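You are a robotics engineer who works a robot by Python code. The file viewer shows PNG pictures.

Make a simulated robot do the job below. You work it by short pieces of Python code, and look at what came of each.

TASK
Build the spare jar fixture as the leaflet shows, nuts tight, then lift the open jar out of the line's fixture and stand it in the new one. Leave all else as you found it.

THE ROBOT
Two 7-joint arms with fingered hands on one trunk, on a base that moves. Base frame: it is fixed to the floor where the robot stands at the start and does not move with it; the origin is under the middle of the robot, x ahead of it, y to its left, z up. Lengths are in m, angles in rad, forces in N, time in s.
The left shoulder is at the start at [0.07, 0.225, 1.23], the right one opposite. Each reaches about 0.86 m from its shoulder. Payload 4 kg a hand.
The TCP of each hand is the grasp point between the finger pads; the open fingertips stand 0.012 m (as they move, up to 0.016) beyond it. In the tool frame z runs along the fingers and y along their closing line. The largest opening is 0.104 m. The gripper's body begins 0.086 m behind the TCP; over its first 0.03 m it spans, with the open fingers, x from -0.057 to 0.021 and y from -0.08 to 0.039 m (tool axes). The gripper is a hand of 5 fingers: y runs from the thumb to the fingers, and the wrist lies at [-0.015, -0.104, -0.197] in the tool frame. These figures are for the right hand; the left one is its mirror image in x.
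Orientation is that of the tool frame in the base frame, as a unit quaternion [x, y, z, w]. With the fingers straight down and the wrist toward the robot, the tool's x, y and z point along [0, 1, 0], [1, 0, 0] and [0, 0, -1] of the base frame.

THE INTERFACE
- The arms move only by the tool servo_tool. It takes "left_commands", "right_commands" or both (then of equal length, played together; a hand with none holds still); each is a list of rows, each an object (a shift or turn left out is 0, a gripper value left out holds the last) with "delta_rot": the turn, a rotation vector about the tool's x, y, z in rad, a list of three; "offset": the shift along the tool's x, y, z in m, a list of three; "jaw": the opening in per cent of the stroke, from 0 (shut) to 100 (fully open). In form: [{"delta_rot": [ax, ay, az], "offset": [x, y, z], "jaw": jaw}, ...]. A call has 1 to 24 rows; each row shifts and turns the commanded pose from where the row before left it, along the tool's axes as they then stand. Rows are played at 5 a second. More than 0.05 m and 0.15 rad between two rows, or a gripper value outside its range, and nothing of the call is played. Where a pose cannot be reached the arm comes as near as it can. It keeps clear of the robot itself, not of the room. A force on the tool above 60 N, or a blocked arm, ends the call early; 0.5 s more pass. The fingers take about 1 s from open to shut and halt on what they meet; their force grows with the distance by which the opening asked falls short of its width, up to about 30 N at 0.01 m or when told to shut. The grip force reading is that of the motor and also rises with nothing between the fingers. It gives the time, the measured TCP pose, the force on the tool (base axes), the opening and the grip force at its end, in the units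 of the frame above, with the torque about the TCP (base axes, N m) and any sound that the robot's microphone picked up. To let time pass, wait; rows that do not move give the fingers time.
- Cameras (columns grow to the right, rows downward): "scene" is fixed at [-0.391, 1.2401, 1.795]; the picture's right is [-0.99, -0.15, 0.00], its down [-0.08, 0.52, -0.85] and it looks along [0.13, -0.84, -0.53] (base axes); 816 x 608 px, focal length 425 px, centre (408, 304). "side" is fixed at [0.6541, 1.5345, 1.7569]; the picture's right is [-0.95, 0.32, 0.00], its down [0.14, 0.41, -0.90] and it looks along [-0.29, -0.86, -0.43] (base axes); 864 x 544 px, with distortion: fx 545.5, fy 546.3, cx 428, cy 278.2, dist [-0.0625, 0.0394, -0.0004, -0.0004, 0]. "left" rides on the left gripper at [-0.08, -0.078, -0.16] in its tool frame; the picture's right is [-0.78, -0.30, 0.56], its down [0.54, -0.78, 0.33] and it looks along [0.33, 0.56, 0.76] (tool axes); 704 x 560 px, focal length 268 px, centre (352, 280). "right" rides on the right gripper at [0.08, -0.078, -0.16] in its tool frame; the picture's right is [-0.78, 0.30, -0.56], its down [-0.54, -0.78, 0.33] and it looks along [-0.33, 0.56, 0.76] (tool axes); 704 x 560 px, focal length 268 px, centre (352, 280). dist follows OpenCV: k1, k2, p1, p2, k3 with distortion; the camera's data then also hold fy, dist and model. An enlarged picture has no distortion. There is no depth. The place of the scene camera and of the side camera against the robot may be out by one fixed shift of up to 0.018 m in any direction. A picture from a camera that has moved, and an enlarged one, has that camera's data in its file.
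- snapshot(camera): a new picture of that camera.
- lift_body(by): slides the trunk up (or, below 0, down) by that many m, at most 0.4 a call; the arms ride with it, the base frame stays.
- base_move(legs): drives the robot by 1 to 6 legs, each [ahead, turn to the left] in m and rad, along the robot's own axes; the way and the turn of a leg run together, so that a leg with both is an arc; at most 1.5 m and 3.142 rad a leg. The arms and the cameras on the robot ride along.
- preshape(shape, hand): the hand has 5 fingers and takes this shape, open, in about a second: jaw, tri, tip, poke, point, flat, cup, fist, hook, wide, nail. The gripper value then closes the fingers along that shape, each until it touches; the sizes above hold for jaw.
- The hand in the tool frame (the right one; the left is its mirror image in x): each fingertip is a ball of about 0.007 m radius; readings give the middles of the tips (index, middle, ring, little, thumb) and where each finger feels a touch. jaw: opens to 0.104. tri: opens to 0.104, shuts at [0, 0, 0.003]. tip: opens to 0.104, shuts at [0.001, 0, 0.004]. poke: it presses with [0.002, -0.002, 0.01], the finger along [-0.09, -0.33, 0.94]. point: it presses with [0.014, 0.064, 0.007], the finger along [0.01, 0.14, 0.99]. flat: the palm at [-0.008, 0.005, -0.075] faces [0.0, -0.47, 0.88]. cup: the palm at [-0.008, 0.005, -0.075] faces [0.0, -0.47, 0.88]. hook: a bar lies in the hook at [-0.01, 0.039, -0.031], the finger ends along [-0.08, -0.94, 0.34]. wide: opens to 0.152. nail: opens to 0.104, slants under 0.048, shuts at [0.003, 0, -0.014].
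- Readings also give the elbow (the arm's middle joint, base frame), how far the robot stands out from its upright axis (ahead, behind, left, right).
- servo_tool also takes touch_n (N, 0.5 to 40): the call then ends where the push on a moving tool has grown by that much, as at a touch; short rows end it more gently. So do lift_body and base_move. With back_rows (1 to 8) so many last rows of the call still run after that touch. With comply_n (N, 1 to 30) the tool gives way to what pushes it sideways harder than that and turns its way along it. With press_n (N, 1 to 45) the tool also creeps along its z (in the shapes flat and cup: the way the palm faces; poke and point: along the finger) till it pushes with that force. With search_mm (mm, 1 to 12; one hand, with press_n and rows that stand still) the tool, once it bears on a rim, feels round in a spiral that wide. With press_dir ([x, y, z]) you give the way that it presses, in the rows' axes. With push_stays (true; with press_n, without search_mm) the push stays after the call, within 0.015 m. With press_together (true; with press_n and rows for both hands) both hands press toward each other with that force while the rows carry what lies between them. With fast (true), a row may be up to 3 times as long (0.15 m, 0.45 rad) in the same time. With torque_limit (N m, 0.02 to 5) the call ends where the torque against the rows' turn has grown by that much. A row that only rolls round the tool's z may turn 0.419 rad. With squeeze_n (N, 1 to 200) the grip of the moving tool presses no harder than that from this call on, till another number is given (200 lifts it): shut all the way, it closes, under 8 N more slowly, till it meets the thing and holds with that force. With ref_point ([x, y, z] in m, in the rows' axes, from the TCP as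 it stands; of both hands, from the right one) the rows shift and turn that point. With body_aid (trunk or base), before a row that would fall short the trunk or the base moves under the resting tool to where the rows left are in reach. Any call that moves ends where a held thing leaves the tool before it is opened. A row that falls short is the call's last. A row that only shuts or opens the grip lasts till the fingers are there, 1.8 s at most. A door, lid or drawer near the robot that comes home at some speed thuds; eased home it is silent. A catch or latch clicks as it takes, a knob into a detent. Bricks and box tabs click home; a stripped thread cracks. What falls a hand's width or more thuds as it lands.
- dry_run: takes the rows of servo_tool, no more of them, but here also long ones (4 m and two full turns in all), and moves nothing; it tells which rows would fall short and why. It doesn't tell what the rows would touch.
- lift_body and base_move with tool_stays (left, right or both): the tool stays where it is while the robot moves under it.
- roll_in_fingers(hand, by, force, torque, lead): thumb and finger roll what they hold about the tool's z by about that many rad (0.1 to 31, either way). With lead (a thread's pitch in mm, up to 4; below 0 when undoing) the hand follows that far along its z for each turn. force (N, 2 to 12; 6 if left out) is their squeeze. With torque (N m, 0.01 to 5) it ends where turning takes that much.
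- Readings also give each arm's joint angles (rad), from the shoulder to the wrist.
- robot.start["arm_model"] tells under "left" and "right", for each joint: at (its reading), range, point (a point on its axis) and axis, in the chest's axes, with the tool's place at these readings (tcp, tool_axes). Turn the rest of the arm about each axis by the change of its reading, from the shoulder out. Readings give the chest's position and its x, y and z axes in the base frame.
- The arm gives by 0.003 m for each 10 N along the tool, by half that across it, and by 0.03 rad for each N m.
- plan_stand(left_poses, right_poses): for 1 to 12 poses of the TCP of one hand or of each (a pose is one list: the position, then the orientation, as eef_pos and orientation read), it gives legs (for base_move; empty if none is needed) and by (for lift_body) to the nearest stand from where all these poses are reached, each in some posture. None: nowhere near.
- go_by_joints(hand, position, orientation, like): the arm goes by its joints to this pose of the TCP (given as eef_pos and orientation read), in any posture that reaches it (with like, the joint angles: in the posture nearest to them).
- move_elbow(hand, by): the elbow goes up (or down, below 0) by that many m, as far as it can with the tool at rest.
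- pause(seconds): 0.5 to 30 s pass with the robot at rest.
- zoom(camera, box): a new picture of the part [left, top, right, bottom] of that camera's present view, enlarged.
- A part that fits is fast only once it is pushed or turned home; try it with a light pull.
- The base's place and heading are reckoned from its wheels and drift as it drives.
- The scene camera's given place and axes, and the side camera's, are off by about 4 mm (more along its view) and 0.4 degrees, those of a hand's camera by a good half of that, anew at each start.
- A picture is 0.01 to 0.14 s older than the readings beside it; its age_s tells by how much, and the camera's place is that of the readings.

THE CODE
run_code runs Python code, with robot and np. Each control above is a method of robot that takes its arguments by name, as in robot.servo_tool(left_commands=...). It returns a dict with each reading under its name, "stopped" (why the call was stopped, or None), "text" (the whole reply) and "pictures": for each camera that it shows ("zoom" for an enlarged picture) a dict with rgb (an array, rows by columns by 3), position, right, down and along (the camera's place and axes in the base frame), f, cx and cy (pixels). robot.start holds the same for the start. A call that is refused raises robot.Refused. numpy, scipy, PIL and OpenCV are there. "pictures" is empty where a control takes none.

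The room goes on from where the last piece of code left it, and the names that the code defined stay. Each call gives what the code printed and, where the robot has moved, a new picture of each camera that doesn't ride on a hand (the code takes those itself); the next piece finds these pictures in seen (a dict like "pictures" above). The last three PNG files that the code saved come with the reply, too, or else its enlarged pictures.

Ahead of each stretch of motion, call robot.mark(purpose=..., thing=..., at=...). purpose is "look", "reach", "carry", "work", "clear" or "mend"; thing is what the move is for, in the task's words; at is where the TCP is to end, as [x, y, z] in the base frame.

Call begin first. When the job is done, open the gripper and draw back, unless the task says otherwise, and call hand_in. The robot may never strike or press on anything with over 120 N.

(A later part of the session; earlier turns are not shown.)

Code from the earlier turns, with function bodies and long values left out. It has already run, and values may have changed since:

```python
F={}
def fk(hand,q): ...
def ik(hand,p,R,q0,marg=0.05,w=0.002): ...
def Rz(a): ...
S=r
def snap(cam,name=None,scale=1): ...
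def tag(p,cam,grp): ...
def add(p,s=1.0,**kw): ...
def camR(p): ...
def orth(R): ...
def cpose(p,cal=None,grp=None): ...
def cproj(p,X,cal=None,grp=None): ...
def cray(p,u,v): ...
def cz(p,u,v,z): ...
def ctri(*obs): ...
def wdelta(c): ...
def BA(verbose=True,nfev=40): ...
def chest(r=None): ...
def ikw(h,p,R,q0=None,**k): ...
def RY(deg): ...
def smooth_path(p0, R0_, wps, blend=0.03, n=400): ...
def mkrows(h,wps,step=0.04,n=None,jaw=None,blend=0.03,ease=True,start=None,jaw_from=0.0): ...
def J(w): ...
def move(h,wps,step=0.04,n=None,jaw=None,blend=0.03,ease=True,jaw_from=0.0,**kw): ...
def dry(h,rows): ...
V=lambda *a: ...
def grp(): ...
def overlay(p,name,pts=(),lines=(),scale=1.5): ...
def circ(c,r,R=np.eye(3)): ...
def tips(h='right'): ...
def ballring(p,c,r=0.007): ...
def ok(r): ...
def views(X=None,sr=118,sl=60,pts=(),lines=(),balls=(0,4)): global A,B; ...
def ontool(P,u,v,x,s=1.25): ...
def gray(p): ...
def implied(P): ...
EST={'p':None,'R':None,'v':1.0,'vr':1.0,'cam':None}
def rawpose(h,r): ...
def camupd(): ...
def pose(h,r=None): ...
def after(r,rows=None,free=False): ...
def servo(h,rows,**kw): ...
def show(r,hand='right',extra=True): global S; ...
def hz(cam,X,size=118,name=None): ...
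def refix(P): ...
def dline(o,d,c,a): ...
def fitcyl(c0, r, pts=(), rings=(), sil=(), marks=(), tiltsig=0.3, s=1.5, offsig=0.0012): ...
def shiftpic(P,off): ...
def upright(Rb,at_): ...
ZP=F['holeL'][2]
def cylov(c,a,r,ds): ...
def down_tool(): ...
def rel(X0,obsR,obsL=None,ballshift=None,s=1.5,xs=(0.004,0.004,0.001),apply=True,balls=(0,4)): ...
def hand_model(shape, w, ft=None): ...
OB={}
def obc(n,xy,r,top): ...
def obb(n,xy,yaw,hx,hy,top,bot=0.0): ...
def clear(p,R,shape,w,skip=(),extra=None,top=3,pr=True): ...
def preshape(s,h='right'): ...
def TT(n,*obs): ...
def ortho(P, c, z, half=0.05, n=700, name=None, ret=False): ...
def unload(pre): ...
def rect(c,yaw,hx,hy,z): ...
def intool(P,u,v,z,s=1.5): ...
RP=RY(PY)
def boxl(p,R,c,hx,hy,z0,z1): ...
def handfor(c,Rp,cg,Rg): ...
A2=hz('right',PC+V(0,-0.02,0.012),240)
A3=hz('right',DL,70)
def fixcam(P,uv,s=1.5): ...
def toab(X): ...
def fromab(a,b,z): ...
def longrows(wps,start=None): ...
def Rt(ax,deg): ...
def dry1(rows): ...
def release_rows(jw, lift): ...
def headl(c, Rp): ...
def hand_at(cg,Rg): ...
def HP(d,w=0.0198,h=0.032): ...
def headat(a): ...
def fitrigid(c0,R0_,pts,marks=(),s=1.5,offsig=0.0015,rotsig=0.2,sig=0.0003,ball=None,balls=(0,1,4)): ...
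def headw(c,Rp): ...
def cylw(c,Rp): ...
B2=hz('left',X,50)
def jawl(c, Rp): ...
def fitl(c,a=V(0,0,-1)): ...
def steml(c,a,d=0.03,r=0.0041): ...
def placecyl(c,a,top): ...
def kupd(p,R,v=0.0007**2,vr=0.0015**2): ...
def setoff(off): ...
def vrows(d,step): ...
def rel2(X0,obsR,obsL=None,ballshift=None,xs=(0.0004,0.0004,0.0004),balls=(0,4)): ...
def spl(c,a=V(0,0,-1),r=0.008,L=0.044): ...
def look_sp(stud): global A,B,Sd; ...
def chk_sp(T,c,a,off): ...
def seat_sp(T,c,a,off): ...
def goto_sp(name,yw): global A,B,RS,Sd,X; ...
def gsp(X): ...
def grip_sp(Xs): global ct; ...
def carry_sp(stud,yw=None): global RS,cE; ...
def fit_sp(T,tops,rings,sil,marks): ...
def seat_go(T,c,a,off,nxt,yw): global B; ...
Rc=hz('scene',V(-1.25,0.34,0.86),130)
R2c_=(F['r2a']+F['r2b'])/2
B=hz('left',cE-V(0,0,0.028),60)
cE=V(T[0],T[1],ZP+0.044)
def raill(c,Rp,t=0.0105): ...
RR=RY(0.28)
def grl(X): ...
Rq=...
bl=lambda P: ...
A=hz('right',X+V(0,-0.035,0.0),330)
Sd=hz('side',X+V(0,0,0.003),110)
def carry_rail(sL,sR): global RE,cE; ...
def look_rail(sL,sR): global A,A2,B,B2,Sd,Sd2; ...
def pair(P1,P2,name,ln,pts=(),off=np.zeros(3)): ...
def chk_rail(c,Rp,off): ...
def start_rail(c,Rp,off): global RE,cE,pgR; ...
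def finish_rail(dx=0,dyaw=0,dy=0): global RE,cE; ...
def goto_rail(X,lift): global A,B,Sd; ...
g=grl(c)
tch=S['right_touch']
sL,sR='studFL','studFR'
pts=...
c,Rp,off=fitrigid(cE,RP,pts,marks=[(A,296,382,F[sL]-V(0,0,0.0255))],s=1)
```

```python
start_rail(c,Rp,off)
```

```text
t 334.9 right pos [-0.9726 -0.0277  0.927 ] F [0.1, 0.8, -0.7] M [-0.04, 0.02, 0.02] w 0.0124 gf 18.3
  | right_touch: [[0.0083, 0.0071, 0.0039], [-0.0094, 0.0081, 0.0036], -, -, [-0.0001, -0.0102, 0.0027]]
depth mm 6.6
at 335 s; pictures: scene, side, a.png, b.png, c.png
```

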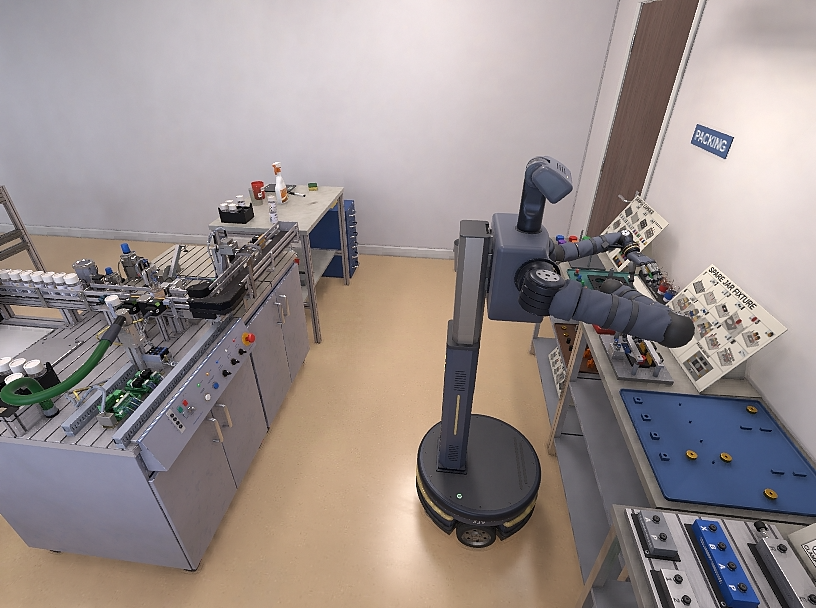

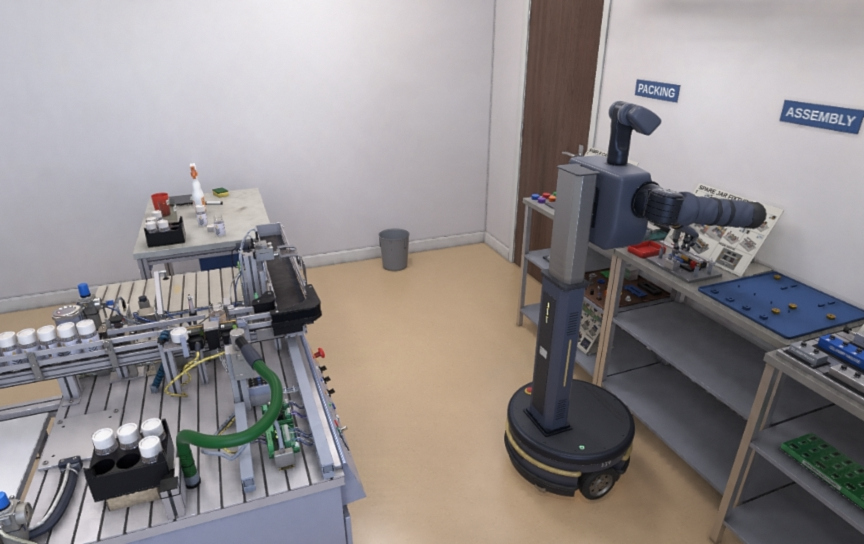

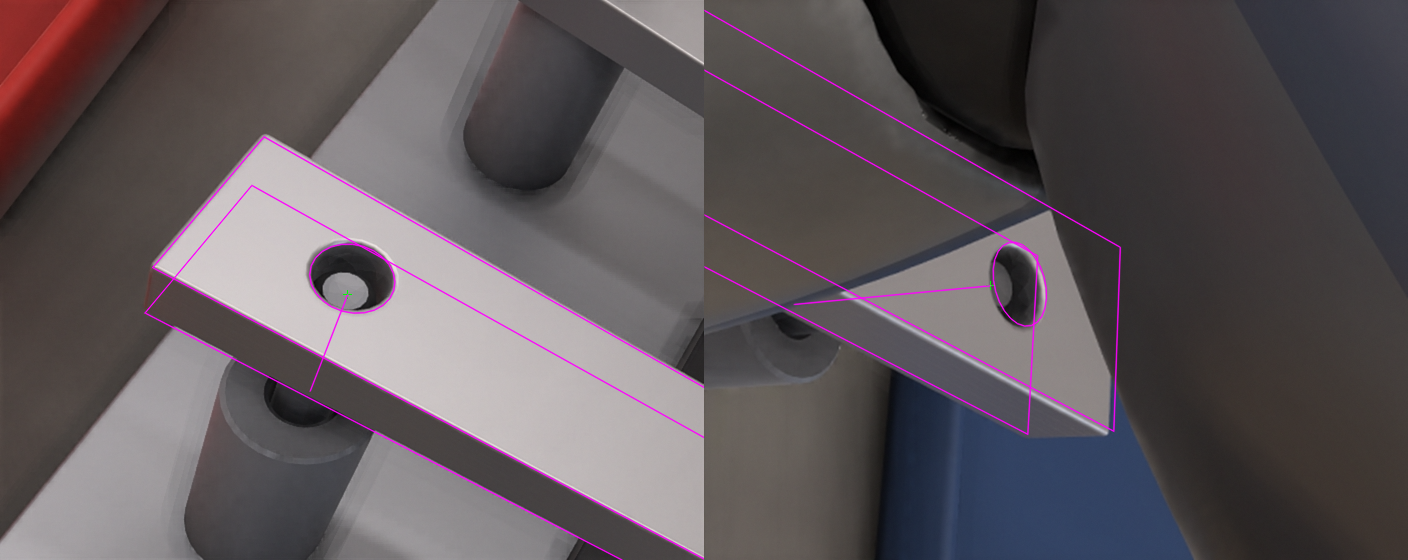

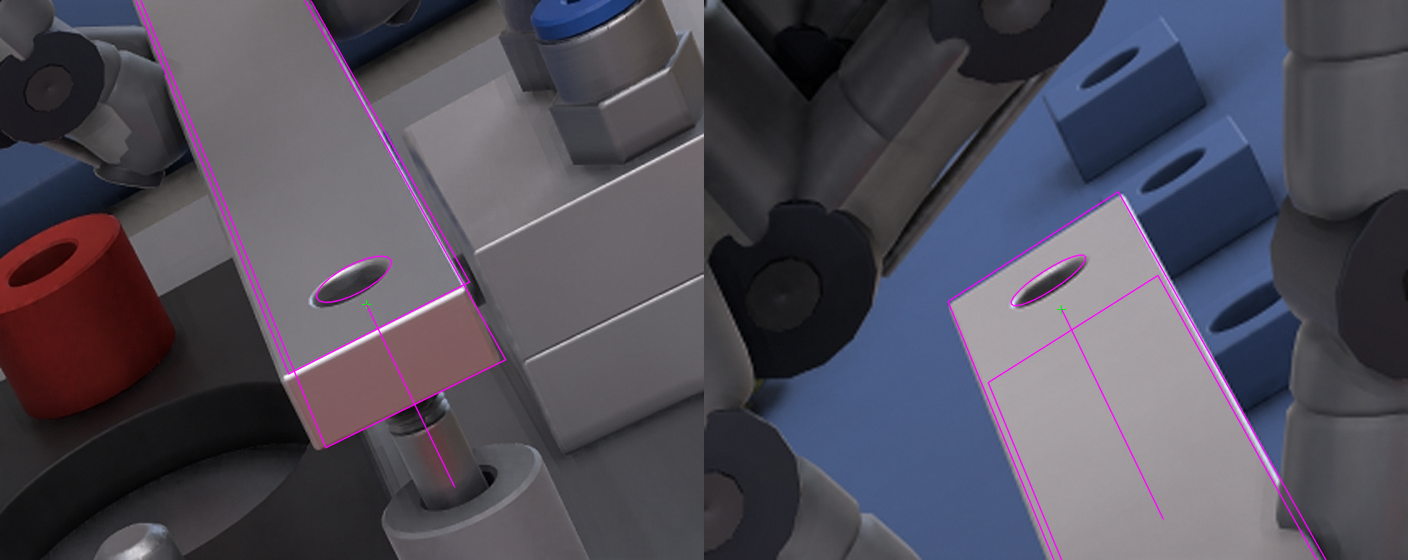

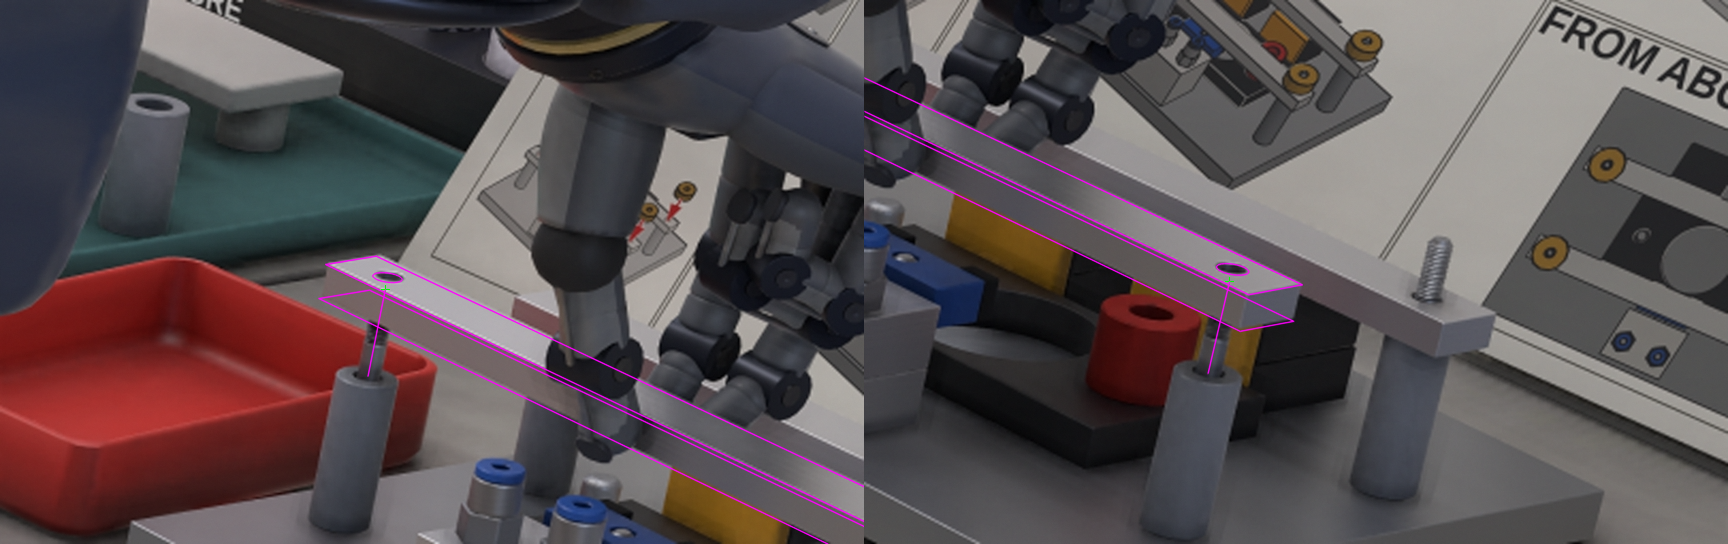

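```python
import inspect
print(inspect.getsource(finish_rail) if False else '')
finish_rail()
```

```text
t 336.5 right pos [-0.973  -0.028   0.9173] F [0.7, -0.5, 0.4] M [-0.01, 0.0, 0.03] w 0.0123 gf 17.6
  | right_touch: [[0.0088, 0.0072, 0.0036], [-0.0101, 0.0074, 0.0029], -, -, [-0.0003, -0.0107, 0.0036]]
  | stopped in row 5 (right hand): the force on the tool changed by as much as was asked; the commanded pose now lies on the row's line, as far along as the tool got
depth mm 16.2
at 336 s; pictures: scene, side, a.png, b.png, c.png
```

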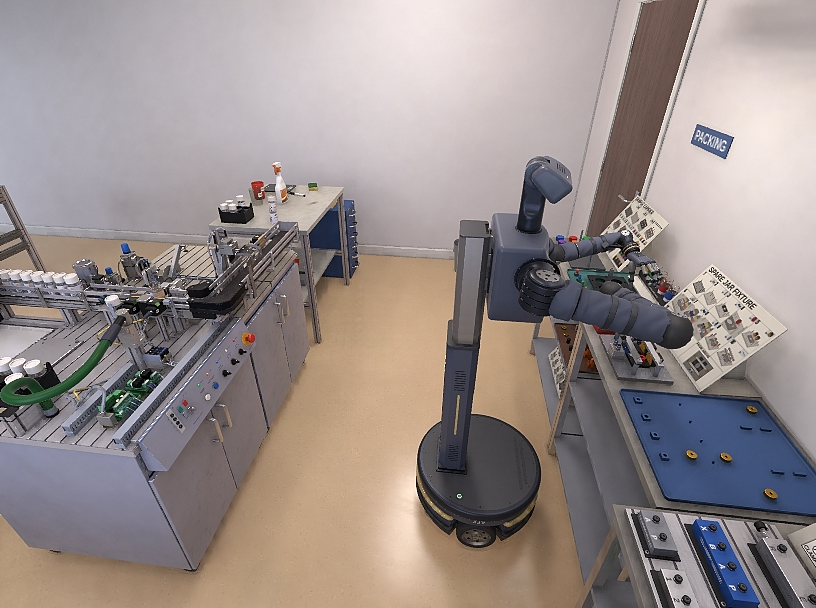

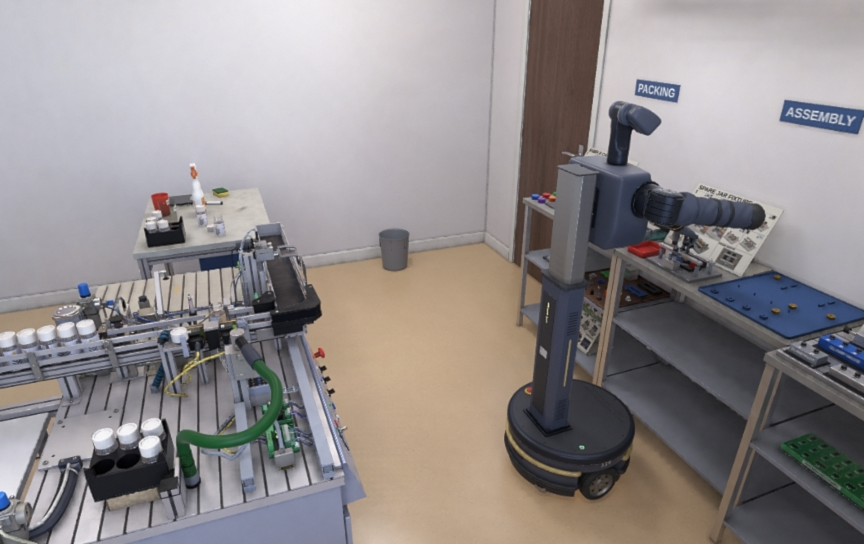

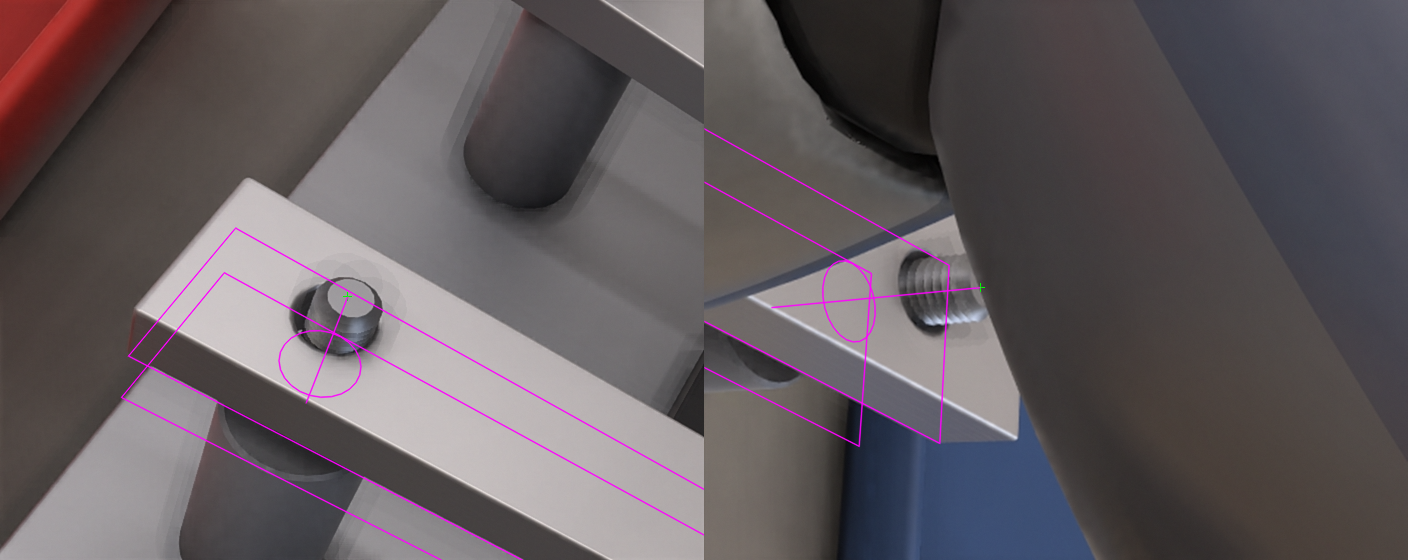

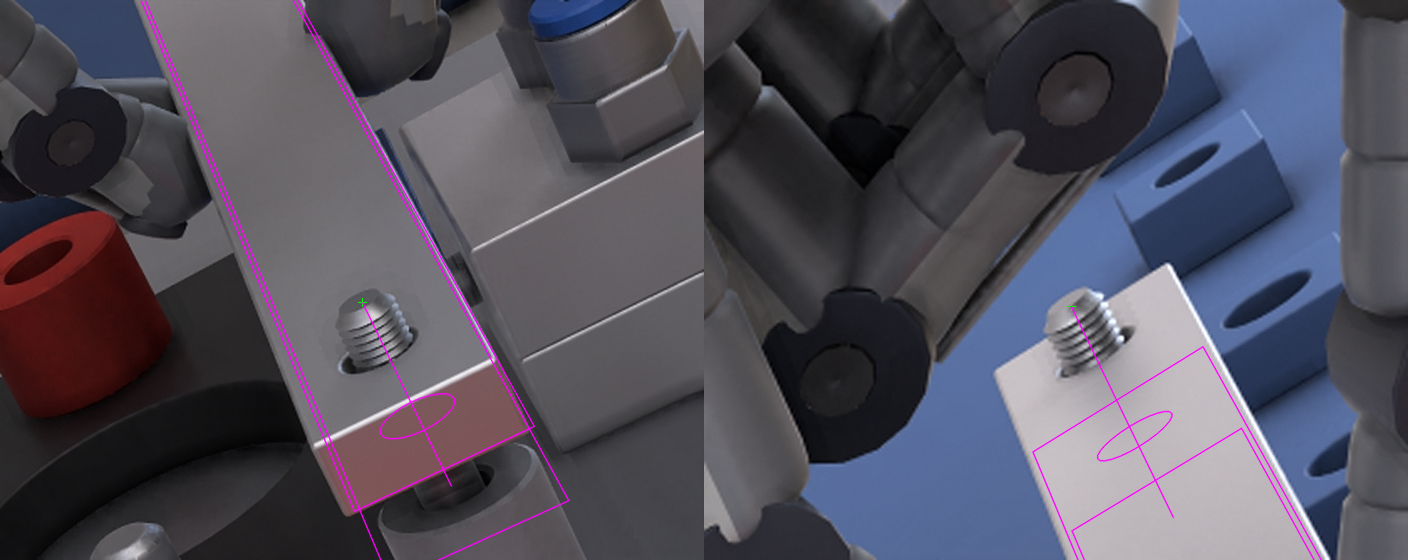

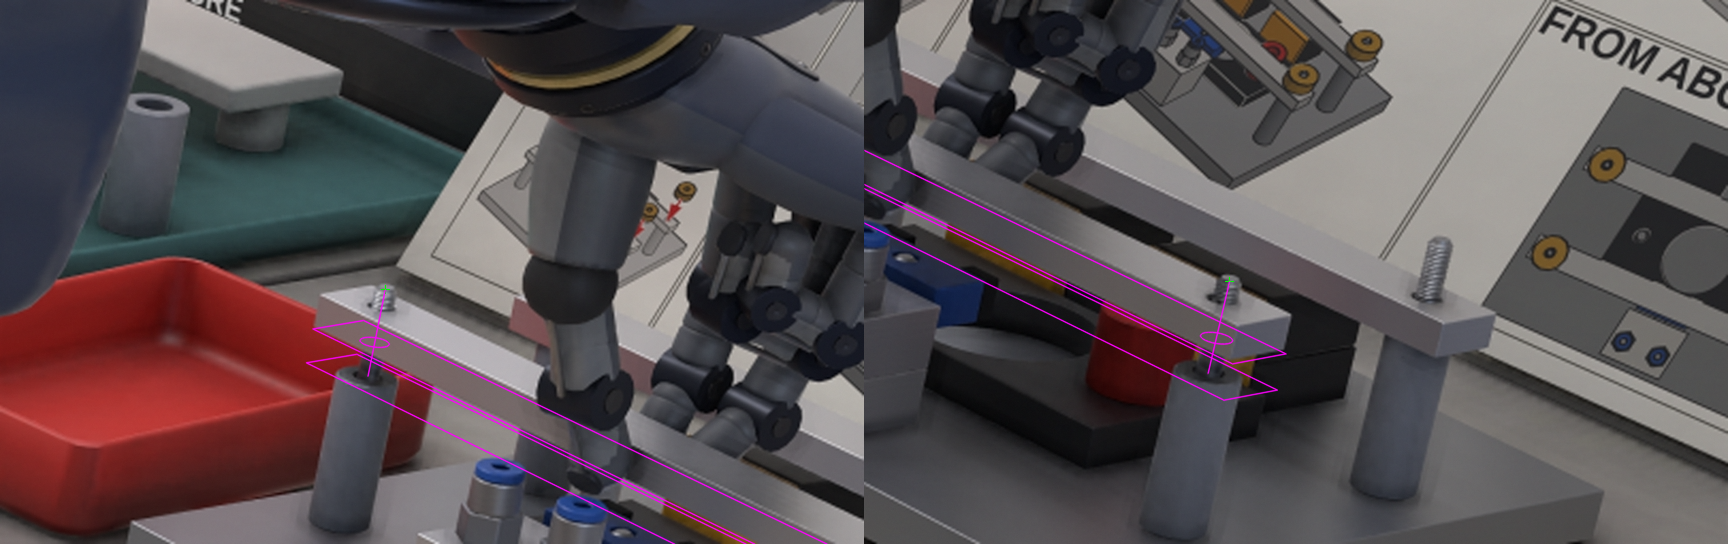

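```python
p,R=pose('right')
print(p, Rt.from_matrix(R).as_rotvec() if not hasattr(R,'as_rotvec') else R.as_rotvec())
XL=np.array(F['studFL'])*[1,1,0]+[0,0,0.920]; XR=np.array(F['studFR'])*[1,1,0]+[0,0,0.920]
A1=hz('right',XL,0.03); B1=hz('left',XL,0.04); B2=hz('left',XR,0.06); A2=hz('right',XR,0.04)
pair(A1,A2,'a'); pair(B1,B2,'b')
A3=hz('left',np.array([-0.950,-0.0277,0.912]),0.08); A4=hz('right',np.array([-0.955,-0.0277,0.912]),0.08)
pair(A3,A4,'c')
```

```text
Traceback (most recent call last):
  File "code167", line 2, in <module>
    print(p, Rt.from_matrix(R).as_rotvec() if not hasattr(R,'as_rotvec') else R.as_rotvec())
             ^^^^^^^^^^^^^^
AttributeError: 'function' object has no attribute 'from_matrix'
at 336 s; pictures: none, as the robot has not moved
```

```python
print(p,R)
XL=np.array(F['studFL'])*[1,1,0]+[0,0,0.920]; XR=np.array(F['studFR'])*[1,1,0]+[0,0,0.920]
A1=hz('right',XL,0.03); B1=hz('left',XL,0.04); B2=hz('left',XR,0.06); A2=hz('right',XR,0.04)
pair(A1,A2,'a'); pair(B1,B2,'b')
A3=hz('left',np.array([-0.950,-0.0277,0.912]),0.08); A4=hz('right',np.array([-0.955,-0.0277,0.912]),0.08)
pair(A3,A4,'c')
import types
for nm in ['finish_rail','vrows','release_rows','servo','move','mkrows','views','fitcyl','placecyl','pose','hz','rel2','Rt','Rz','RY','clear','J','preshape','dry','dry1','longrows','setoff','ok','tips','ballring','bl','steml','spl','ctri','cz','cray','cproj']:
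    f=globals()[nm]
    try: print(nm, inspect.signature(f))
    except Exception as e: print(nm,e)
```

```text
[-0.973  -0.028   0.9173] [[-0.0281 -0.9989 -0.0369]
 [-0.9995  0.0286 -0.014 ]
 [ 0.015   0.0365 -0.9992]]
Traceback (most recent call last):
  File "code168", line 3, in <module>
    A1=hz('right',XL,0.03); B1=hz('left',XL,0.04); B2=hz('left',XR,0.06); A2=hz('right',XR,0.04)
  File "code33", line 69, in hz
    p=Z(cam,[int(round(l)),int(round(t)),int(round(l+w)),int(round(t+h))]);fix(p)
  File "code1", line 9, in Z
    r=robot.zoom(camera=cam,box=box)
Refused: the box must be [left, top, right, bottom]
at 336 s; pictures: none, as the robot has not moved
```

```python
A1=hz('right',XL,60); B1=hz('left',XL,40); B2=hz('left',XR,30); A2=hz('right',XR,60)
pair(A1,A2,'a',[]); pair(B1,B2,'b',[])
A3=hz('left',np.array([-0.950,-0.0277,0.912]),70); A4=hz('right',np.array([-0.955,-0.0277,0.912]),160)
pair(A3,A4,'c',[])
```

```text
Traceback (most recent call last):
  File "code170", line 2, in <module>
    pair(A1,A2,'a',[]); pair(B1,B2,'b',[])
    ~~~~^^^^^^^^^^^^^^
  File "code158", line 23, in pair
    im=Image.new('RGB',(ims[0].width*2,ims[0].height));im.paste(ims[0],(0,0));im.paste(ims[1],(ims[0].width,0));os.remove('t.png');im.save(name)
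                                                                                                                                   ~~~~~~~^^^^^^
ValueError: unknown file extension:
at 336 s; pictures: 1031_zoom.png, 1033_zoom.png, 1035_zoom.png
```

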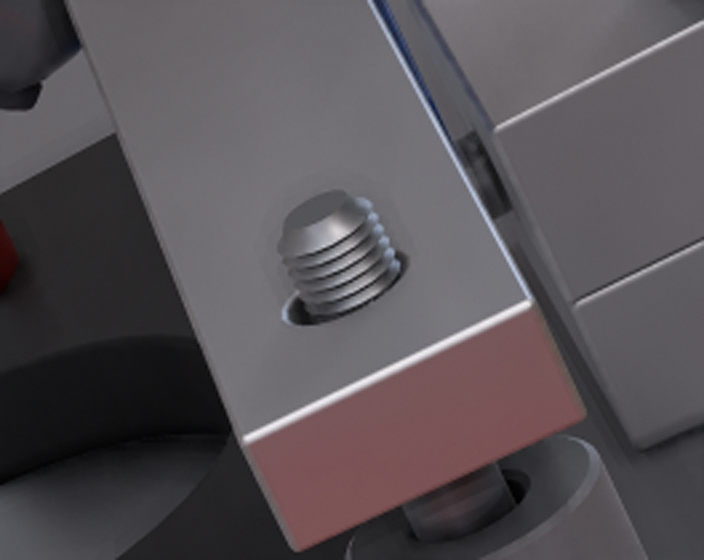

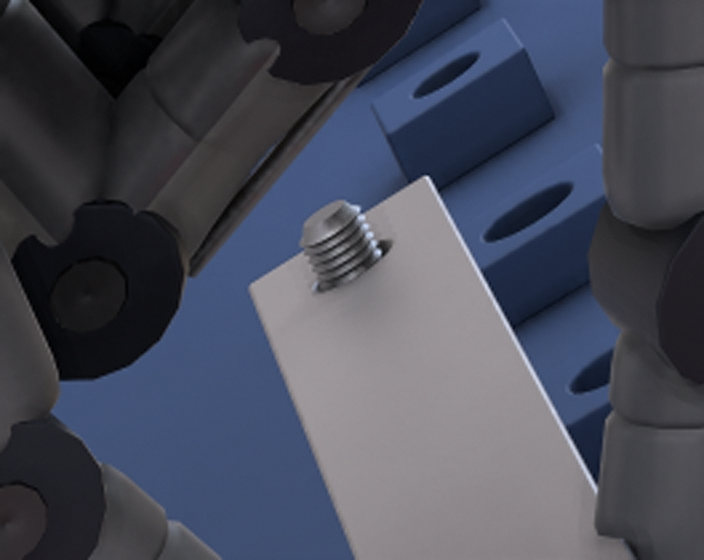

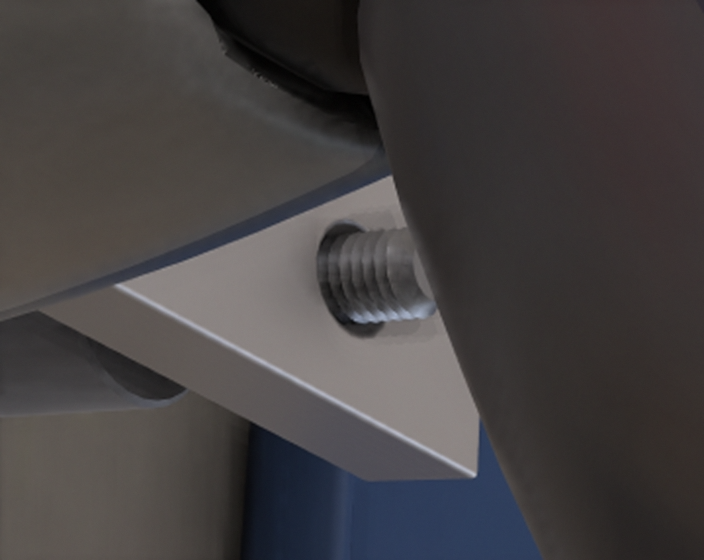

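```python
pair(A1,A2,'a.png',[])
A3=hz('left',np.array([-0.950,-0.0277,0.912]),70); A4=hz('right',np.array([-0.955,-0.0277,0.912]),160)
pair(A3,A4,'c.png',[])
```

```text
at 336 s; pictures: a.png, c.png
```

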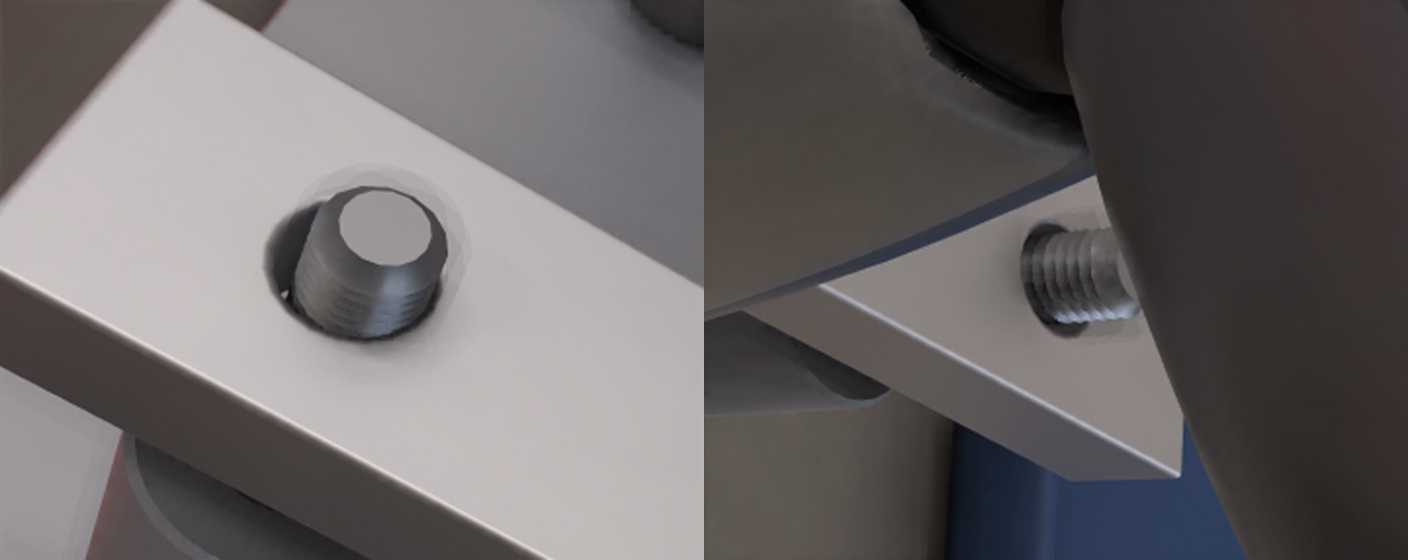

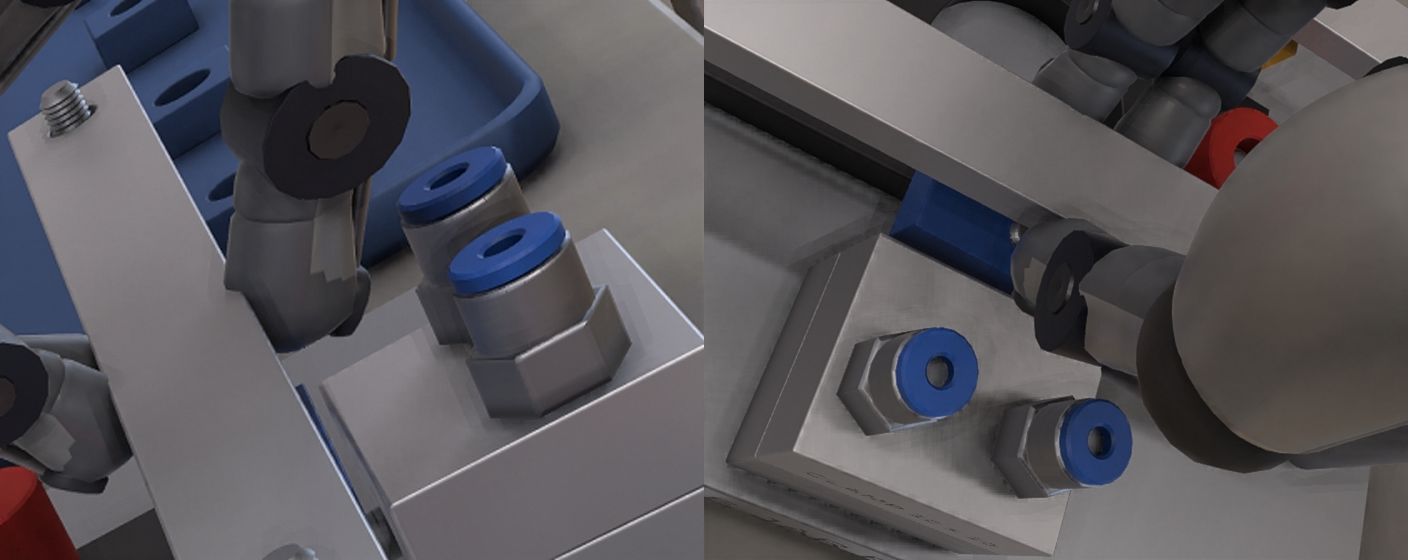

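```python
rows=vrows(np.array([0.0001,0.0006,0]),0.002)+vrows(np.array([0,0,-0.013]),0.0022)
r=servo('right',rows,touch_n=7)
p,R=pose('right')
print(p)
A1=hz('right',XL-[0,0,0.008],90); B1=hz('left',XL-[0,0,0.012],60)
pair(A1,B1,'a.png',[])
S1=hz('side',XL-[0,0,0.012],50); S2=hz('side',XR-[0,0,0.012],50)
pair(S1,S2,'b.png',[])
```

```text
t 337.9 right pos [-0.9732 -0.028   0.9172] F [-0.7, 0.0, 1.7] M [-0.01, 0.02, 0.02] w 0.0124 gf 17.8
  | right_touch: [[0.0093, 0.0067, 0.0038], [-0.0089, 0.0076, 0.0032], -, -, [-0.0002, -0.0114, 0.0025]]
  | stopped in row 5 (right hand): the force on the tool changed by as much as was asked; the commanded pose now lies on the row's line, as far along as the tool got
[-0.9732 -0.028   0.9172]
at 338 s; pictures: scene, side, a.png, b.png
```

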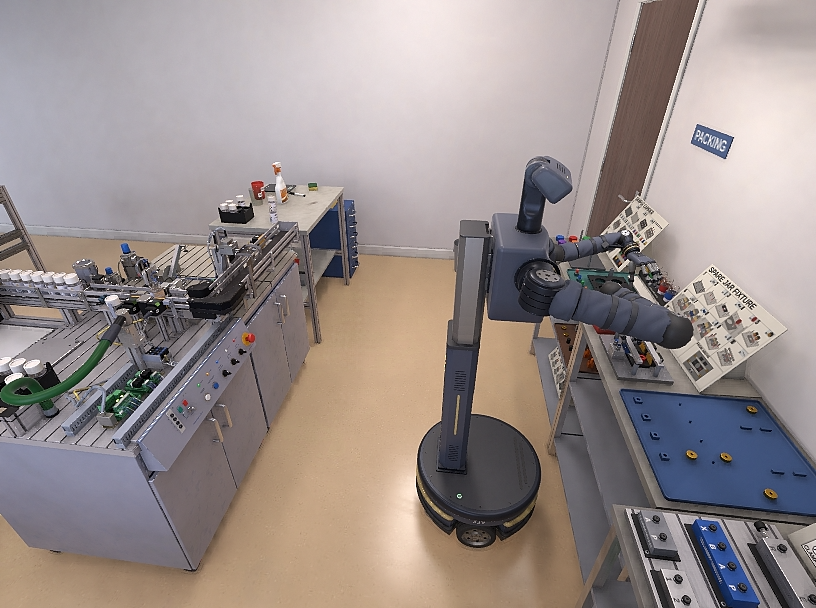

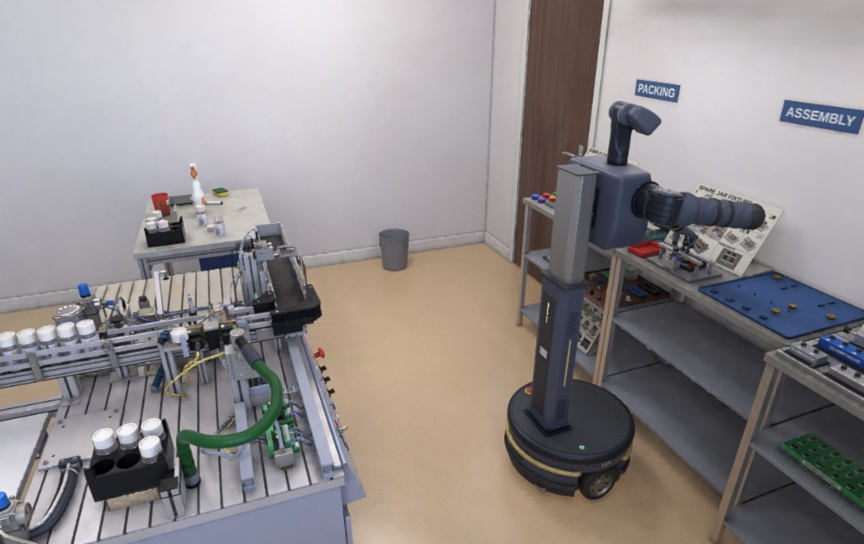

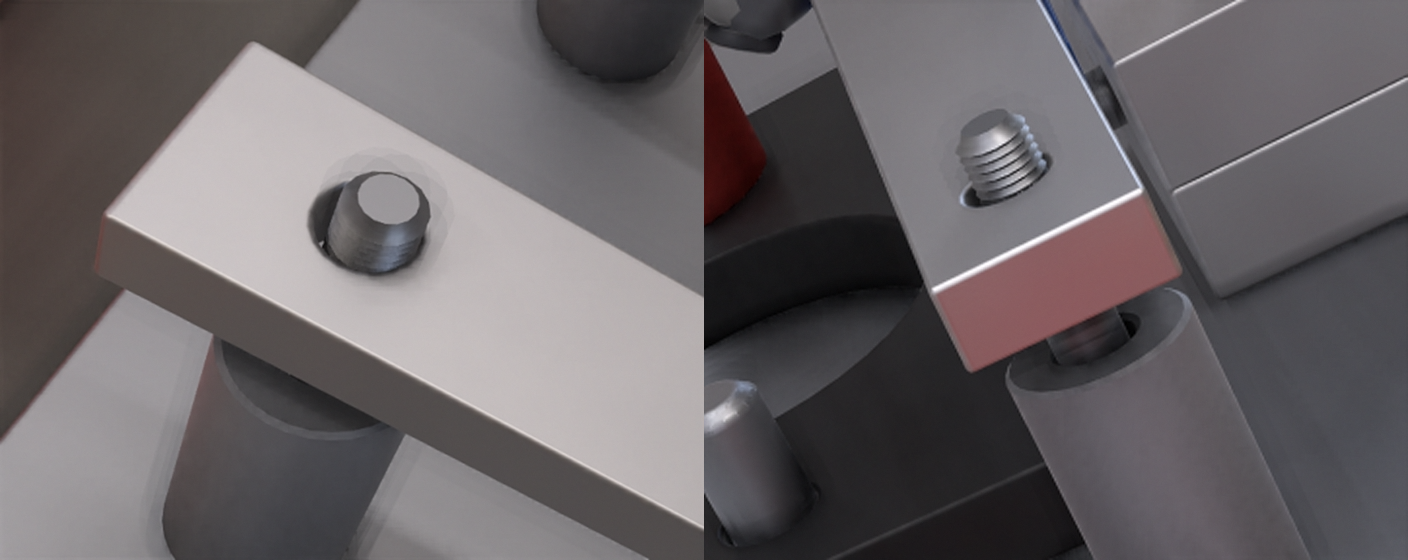

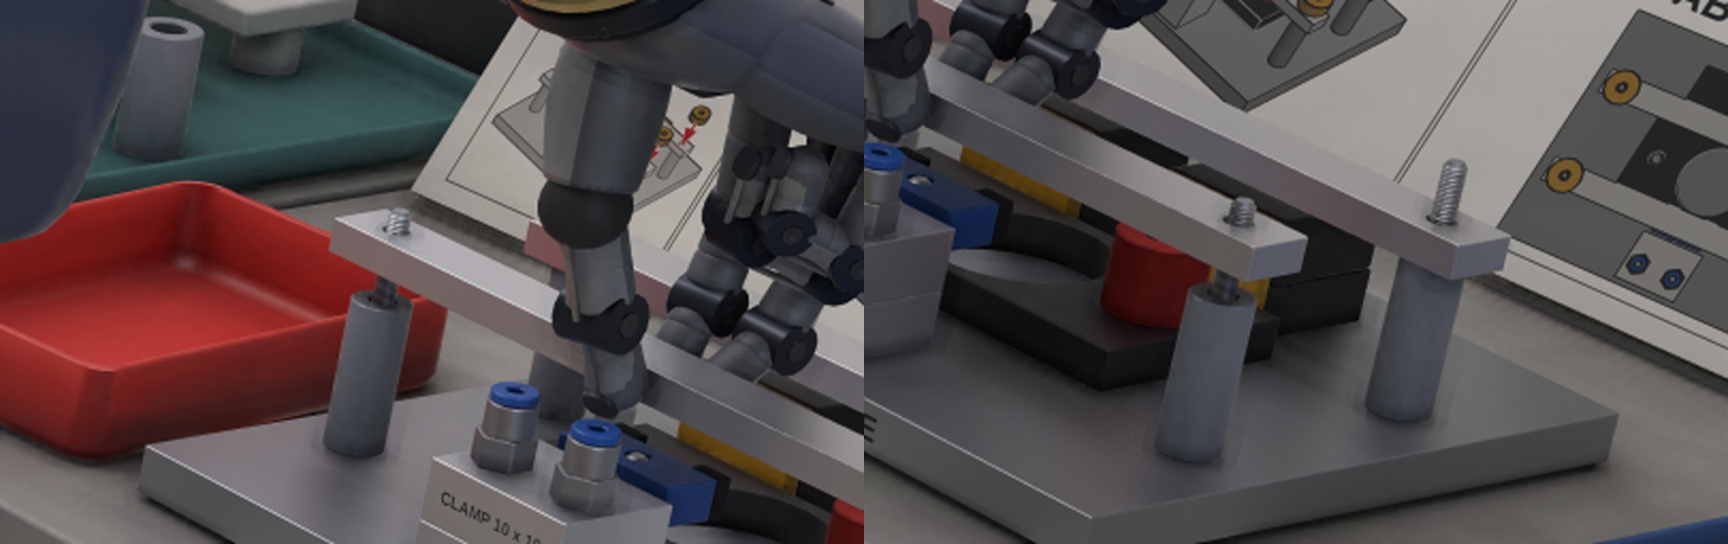

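```python
def vturn(d,rv,n=1):
    # relative rows: base shift d and base rotation vector rv
    p,R=pose('right')
    from scipy.spatial.transform import Rotation as SR
    rows=[]
    Rc=R.copy()
    for i in range(n):
        rows.append({'offset':list(map(float,Rc.T@(np.array(d)/n))),'delta_rot':list(map(float,Rc.T@(np.array(rv)/n)))})
        Rc=SR.from_rotvec(np.array(rv)/n).as_matrix()@Rc
    return rows
r=servo('right',vturn([0.0,0.0007,0.0015],[0,0,np.radians(0.2)]))
def holes():
    A1=hz('right',XL,60); B1=hz('left',XL,40); B2=hz('left',XR,30); A2=hz('right',XR,60)
    pair(A1,A2,'a.png',[]); pair(B1,B2,'b.png',[])
holes()
```

```text
t 338.5 right pos [-0.9726 -0.0273  0.9178] F [-0.3, -1.2, -0.5] M [0.0, 0.01, 0.07] w 0.0123 gf 18.7
  | right_touch: [[0.009, 0.007, 0.0037], [-0.0088, 0.0084, 0.0035], -, -, [-0.0002, -0.0115, 0.0033]]
at 338 s; pictures: scene, side, a.png, b.png
```

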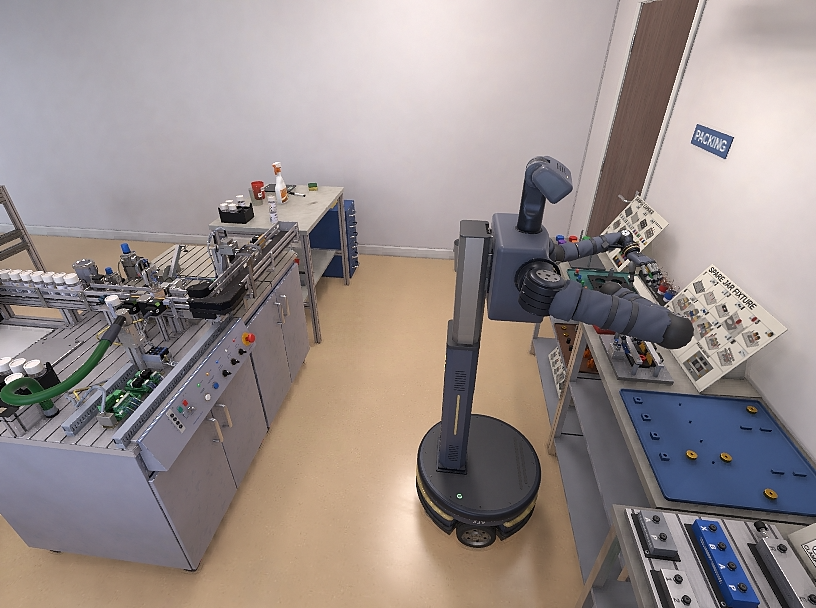

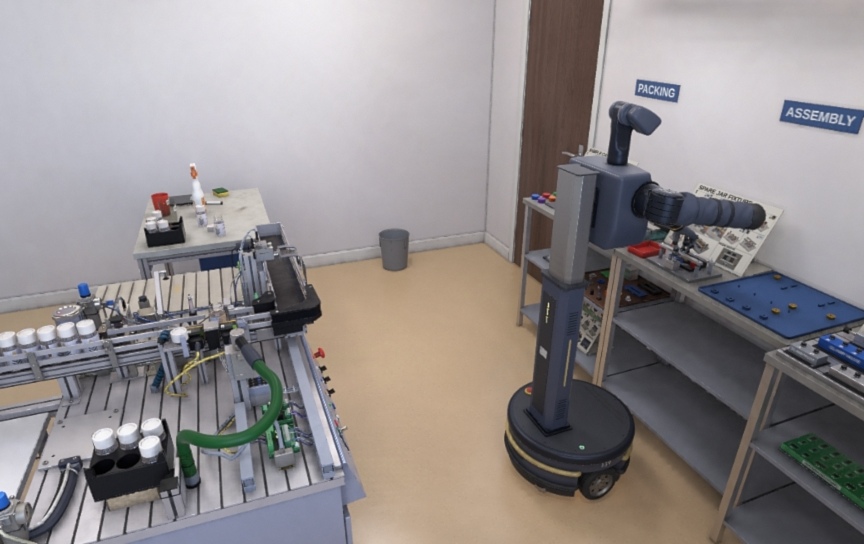

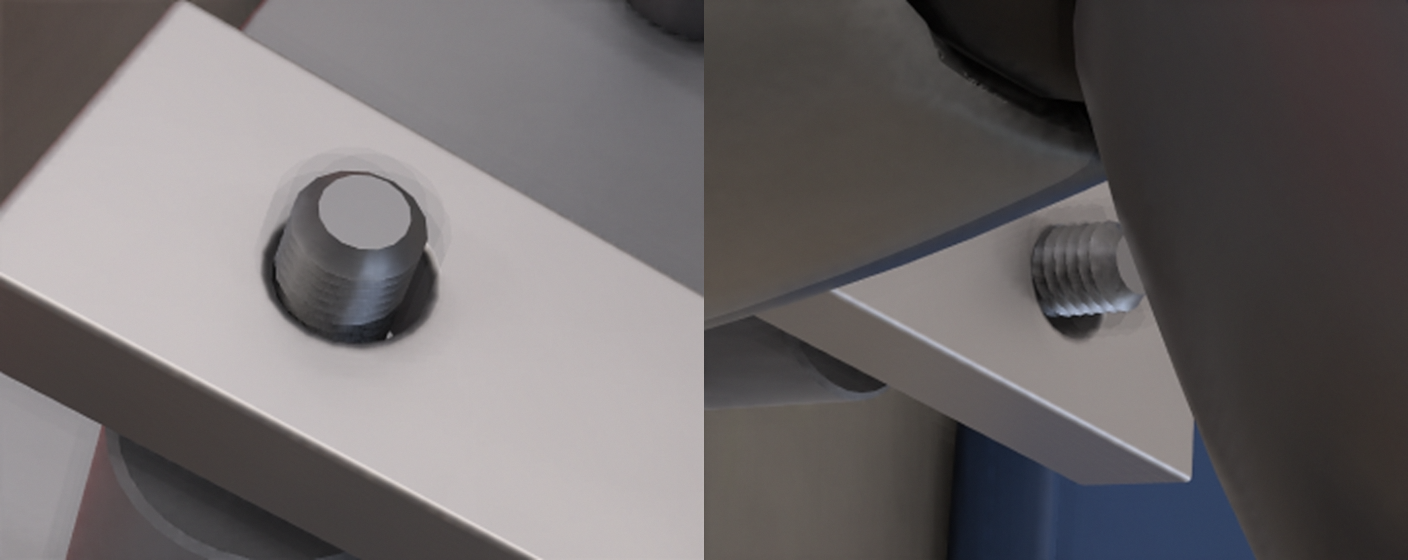

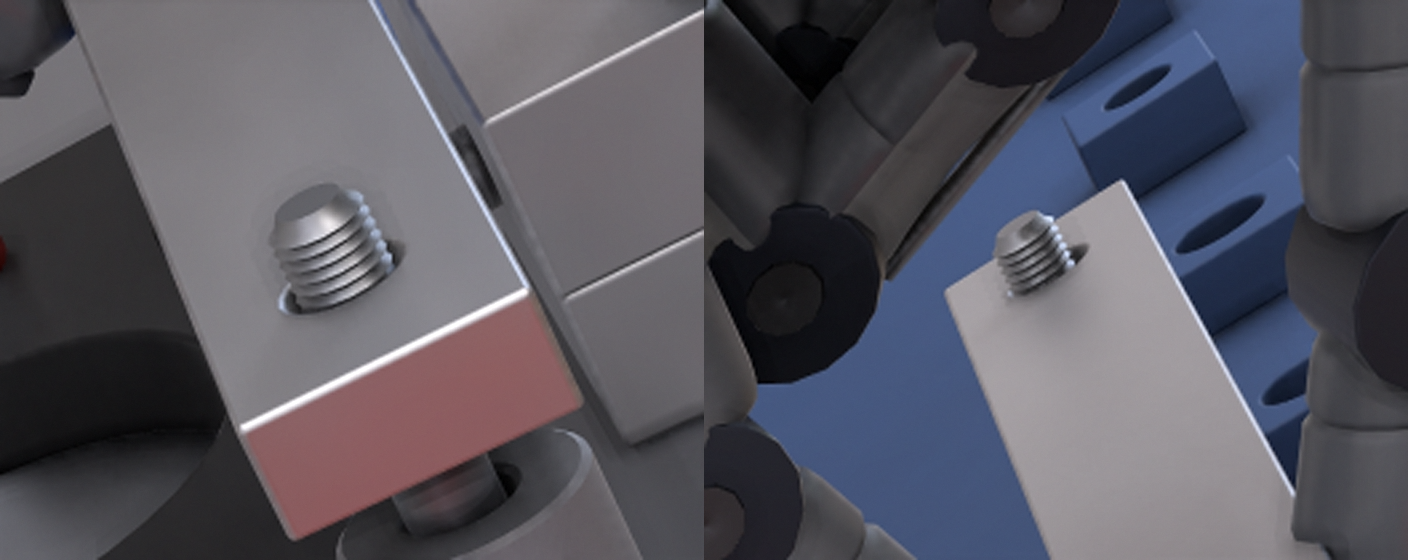

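```python
rows=vturn([-0.00045,-0.0003,0.0],[0,0,np.radians(0.28)])+vrows(np.array([0,0,-0.013]),0.0022)
r=servo('right',rows,touch_n=8)
p,R=pose('right')
print(p)
holes()
S1=hz('side',XL-[0,0,0.012],50); S2=hz('side',XR-[0,0,0.012],50)
pair(S1,S2,'c.png',[])
```

```text
t 340.4 right pos [-0.9729 -0.0269  0.9124] F [0.4, 0.0, 1.9] M [-0.03, -0.01, 0.02] w 0.0119 gf 17.5
  | right_touch: [[0.0092, 0.0072, 0.0047], [-0.0093, 0.008, 0.0042], -, -, [0.0009, -0.0103, 0.0031]]
  | stopped in row 7 (right hand): the force on the tool changed by as much as was asked; the commanded pose now lies on the row's line, as far along as the tool got
[-0.9729 -0.0269  0.9124]
at 340 s; pictures: scene, side, a.png, b.png, c.png
```

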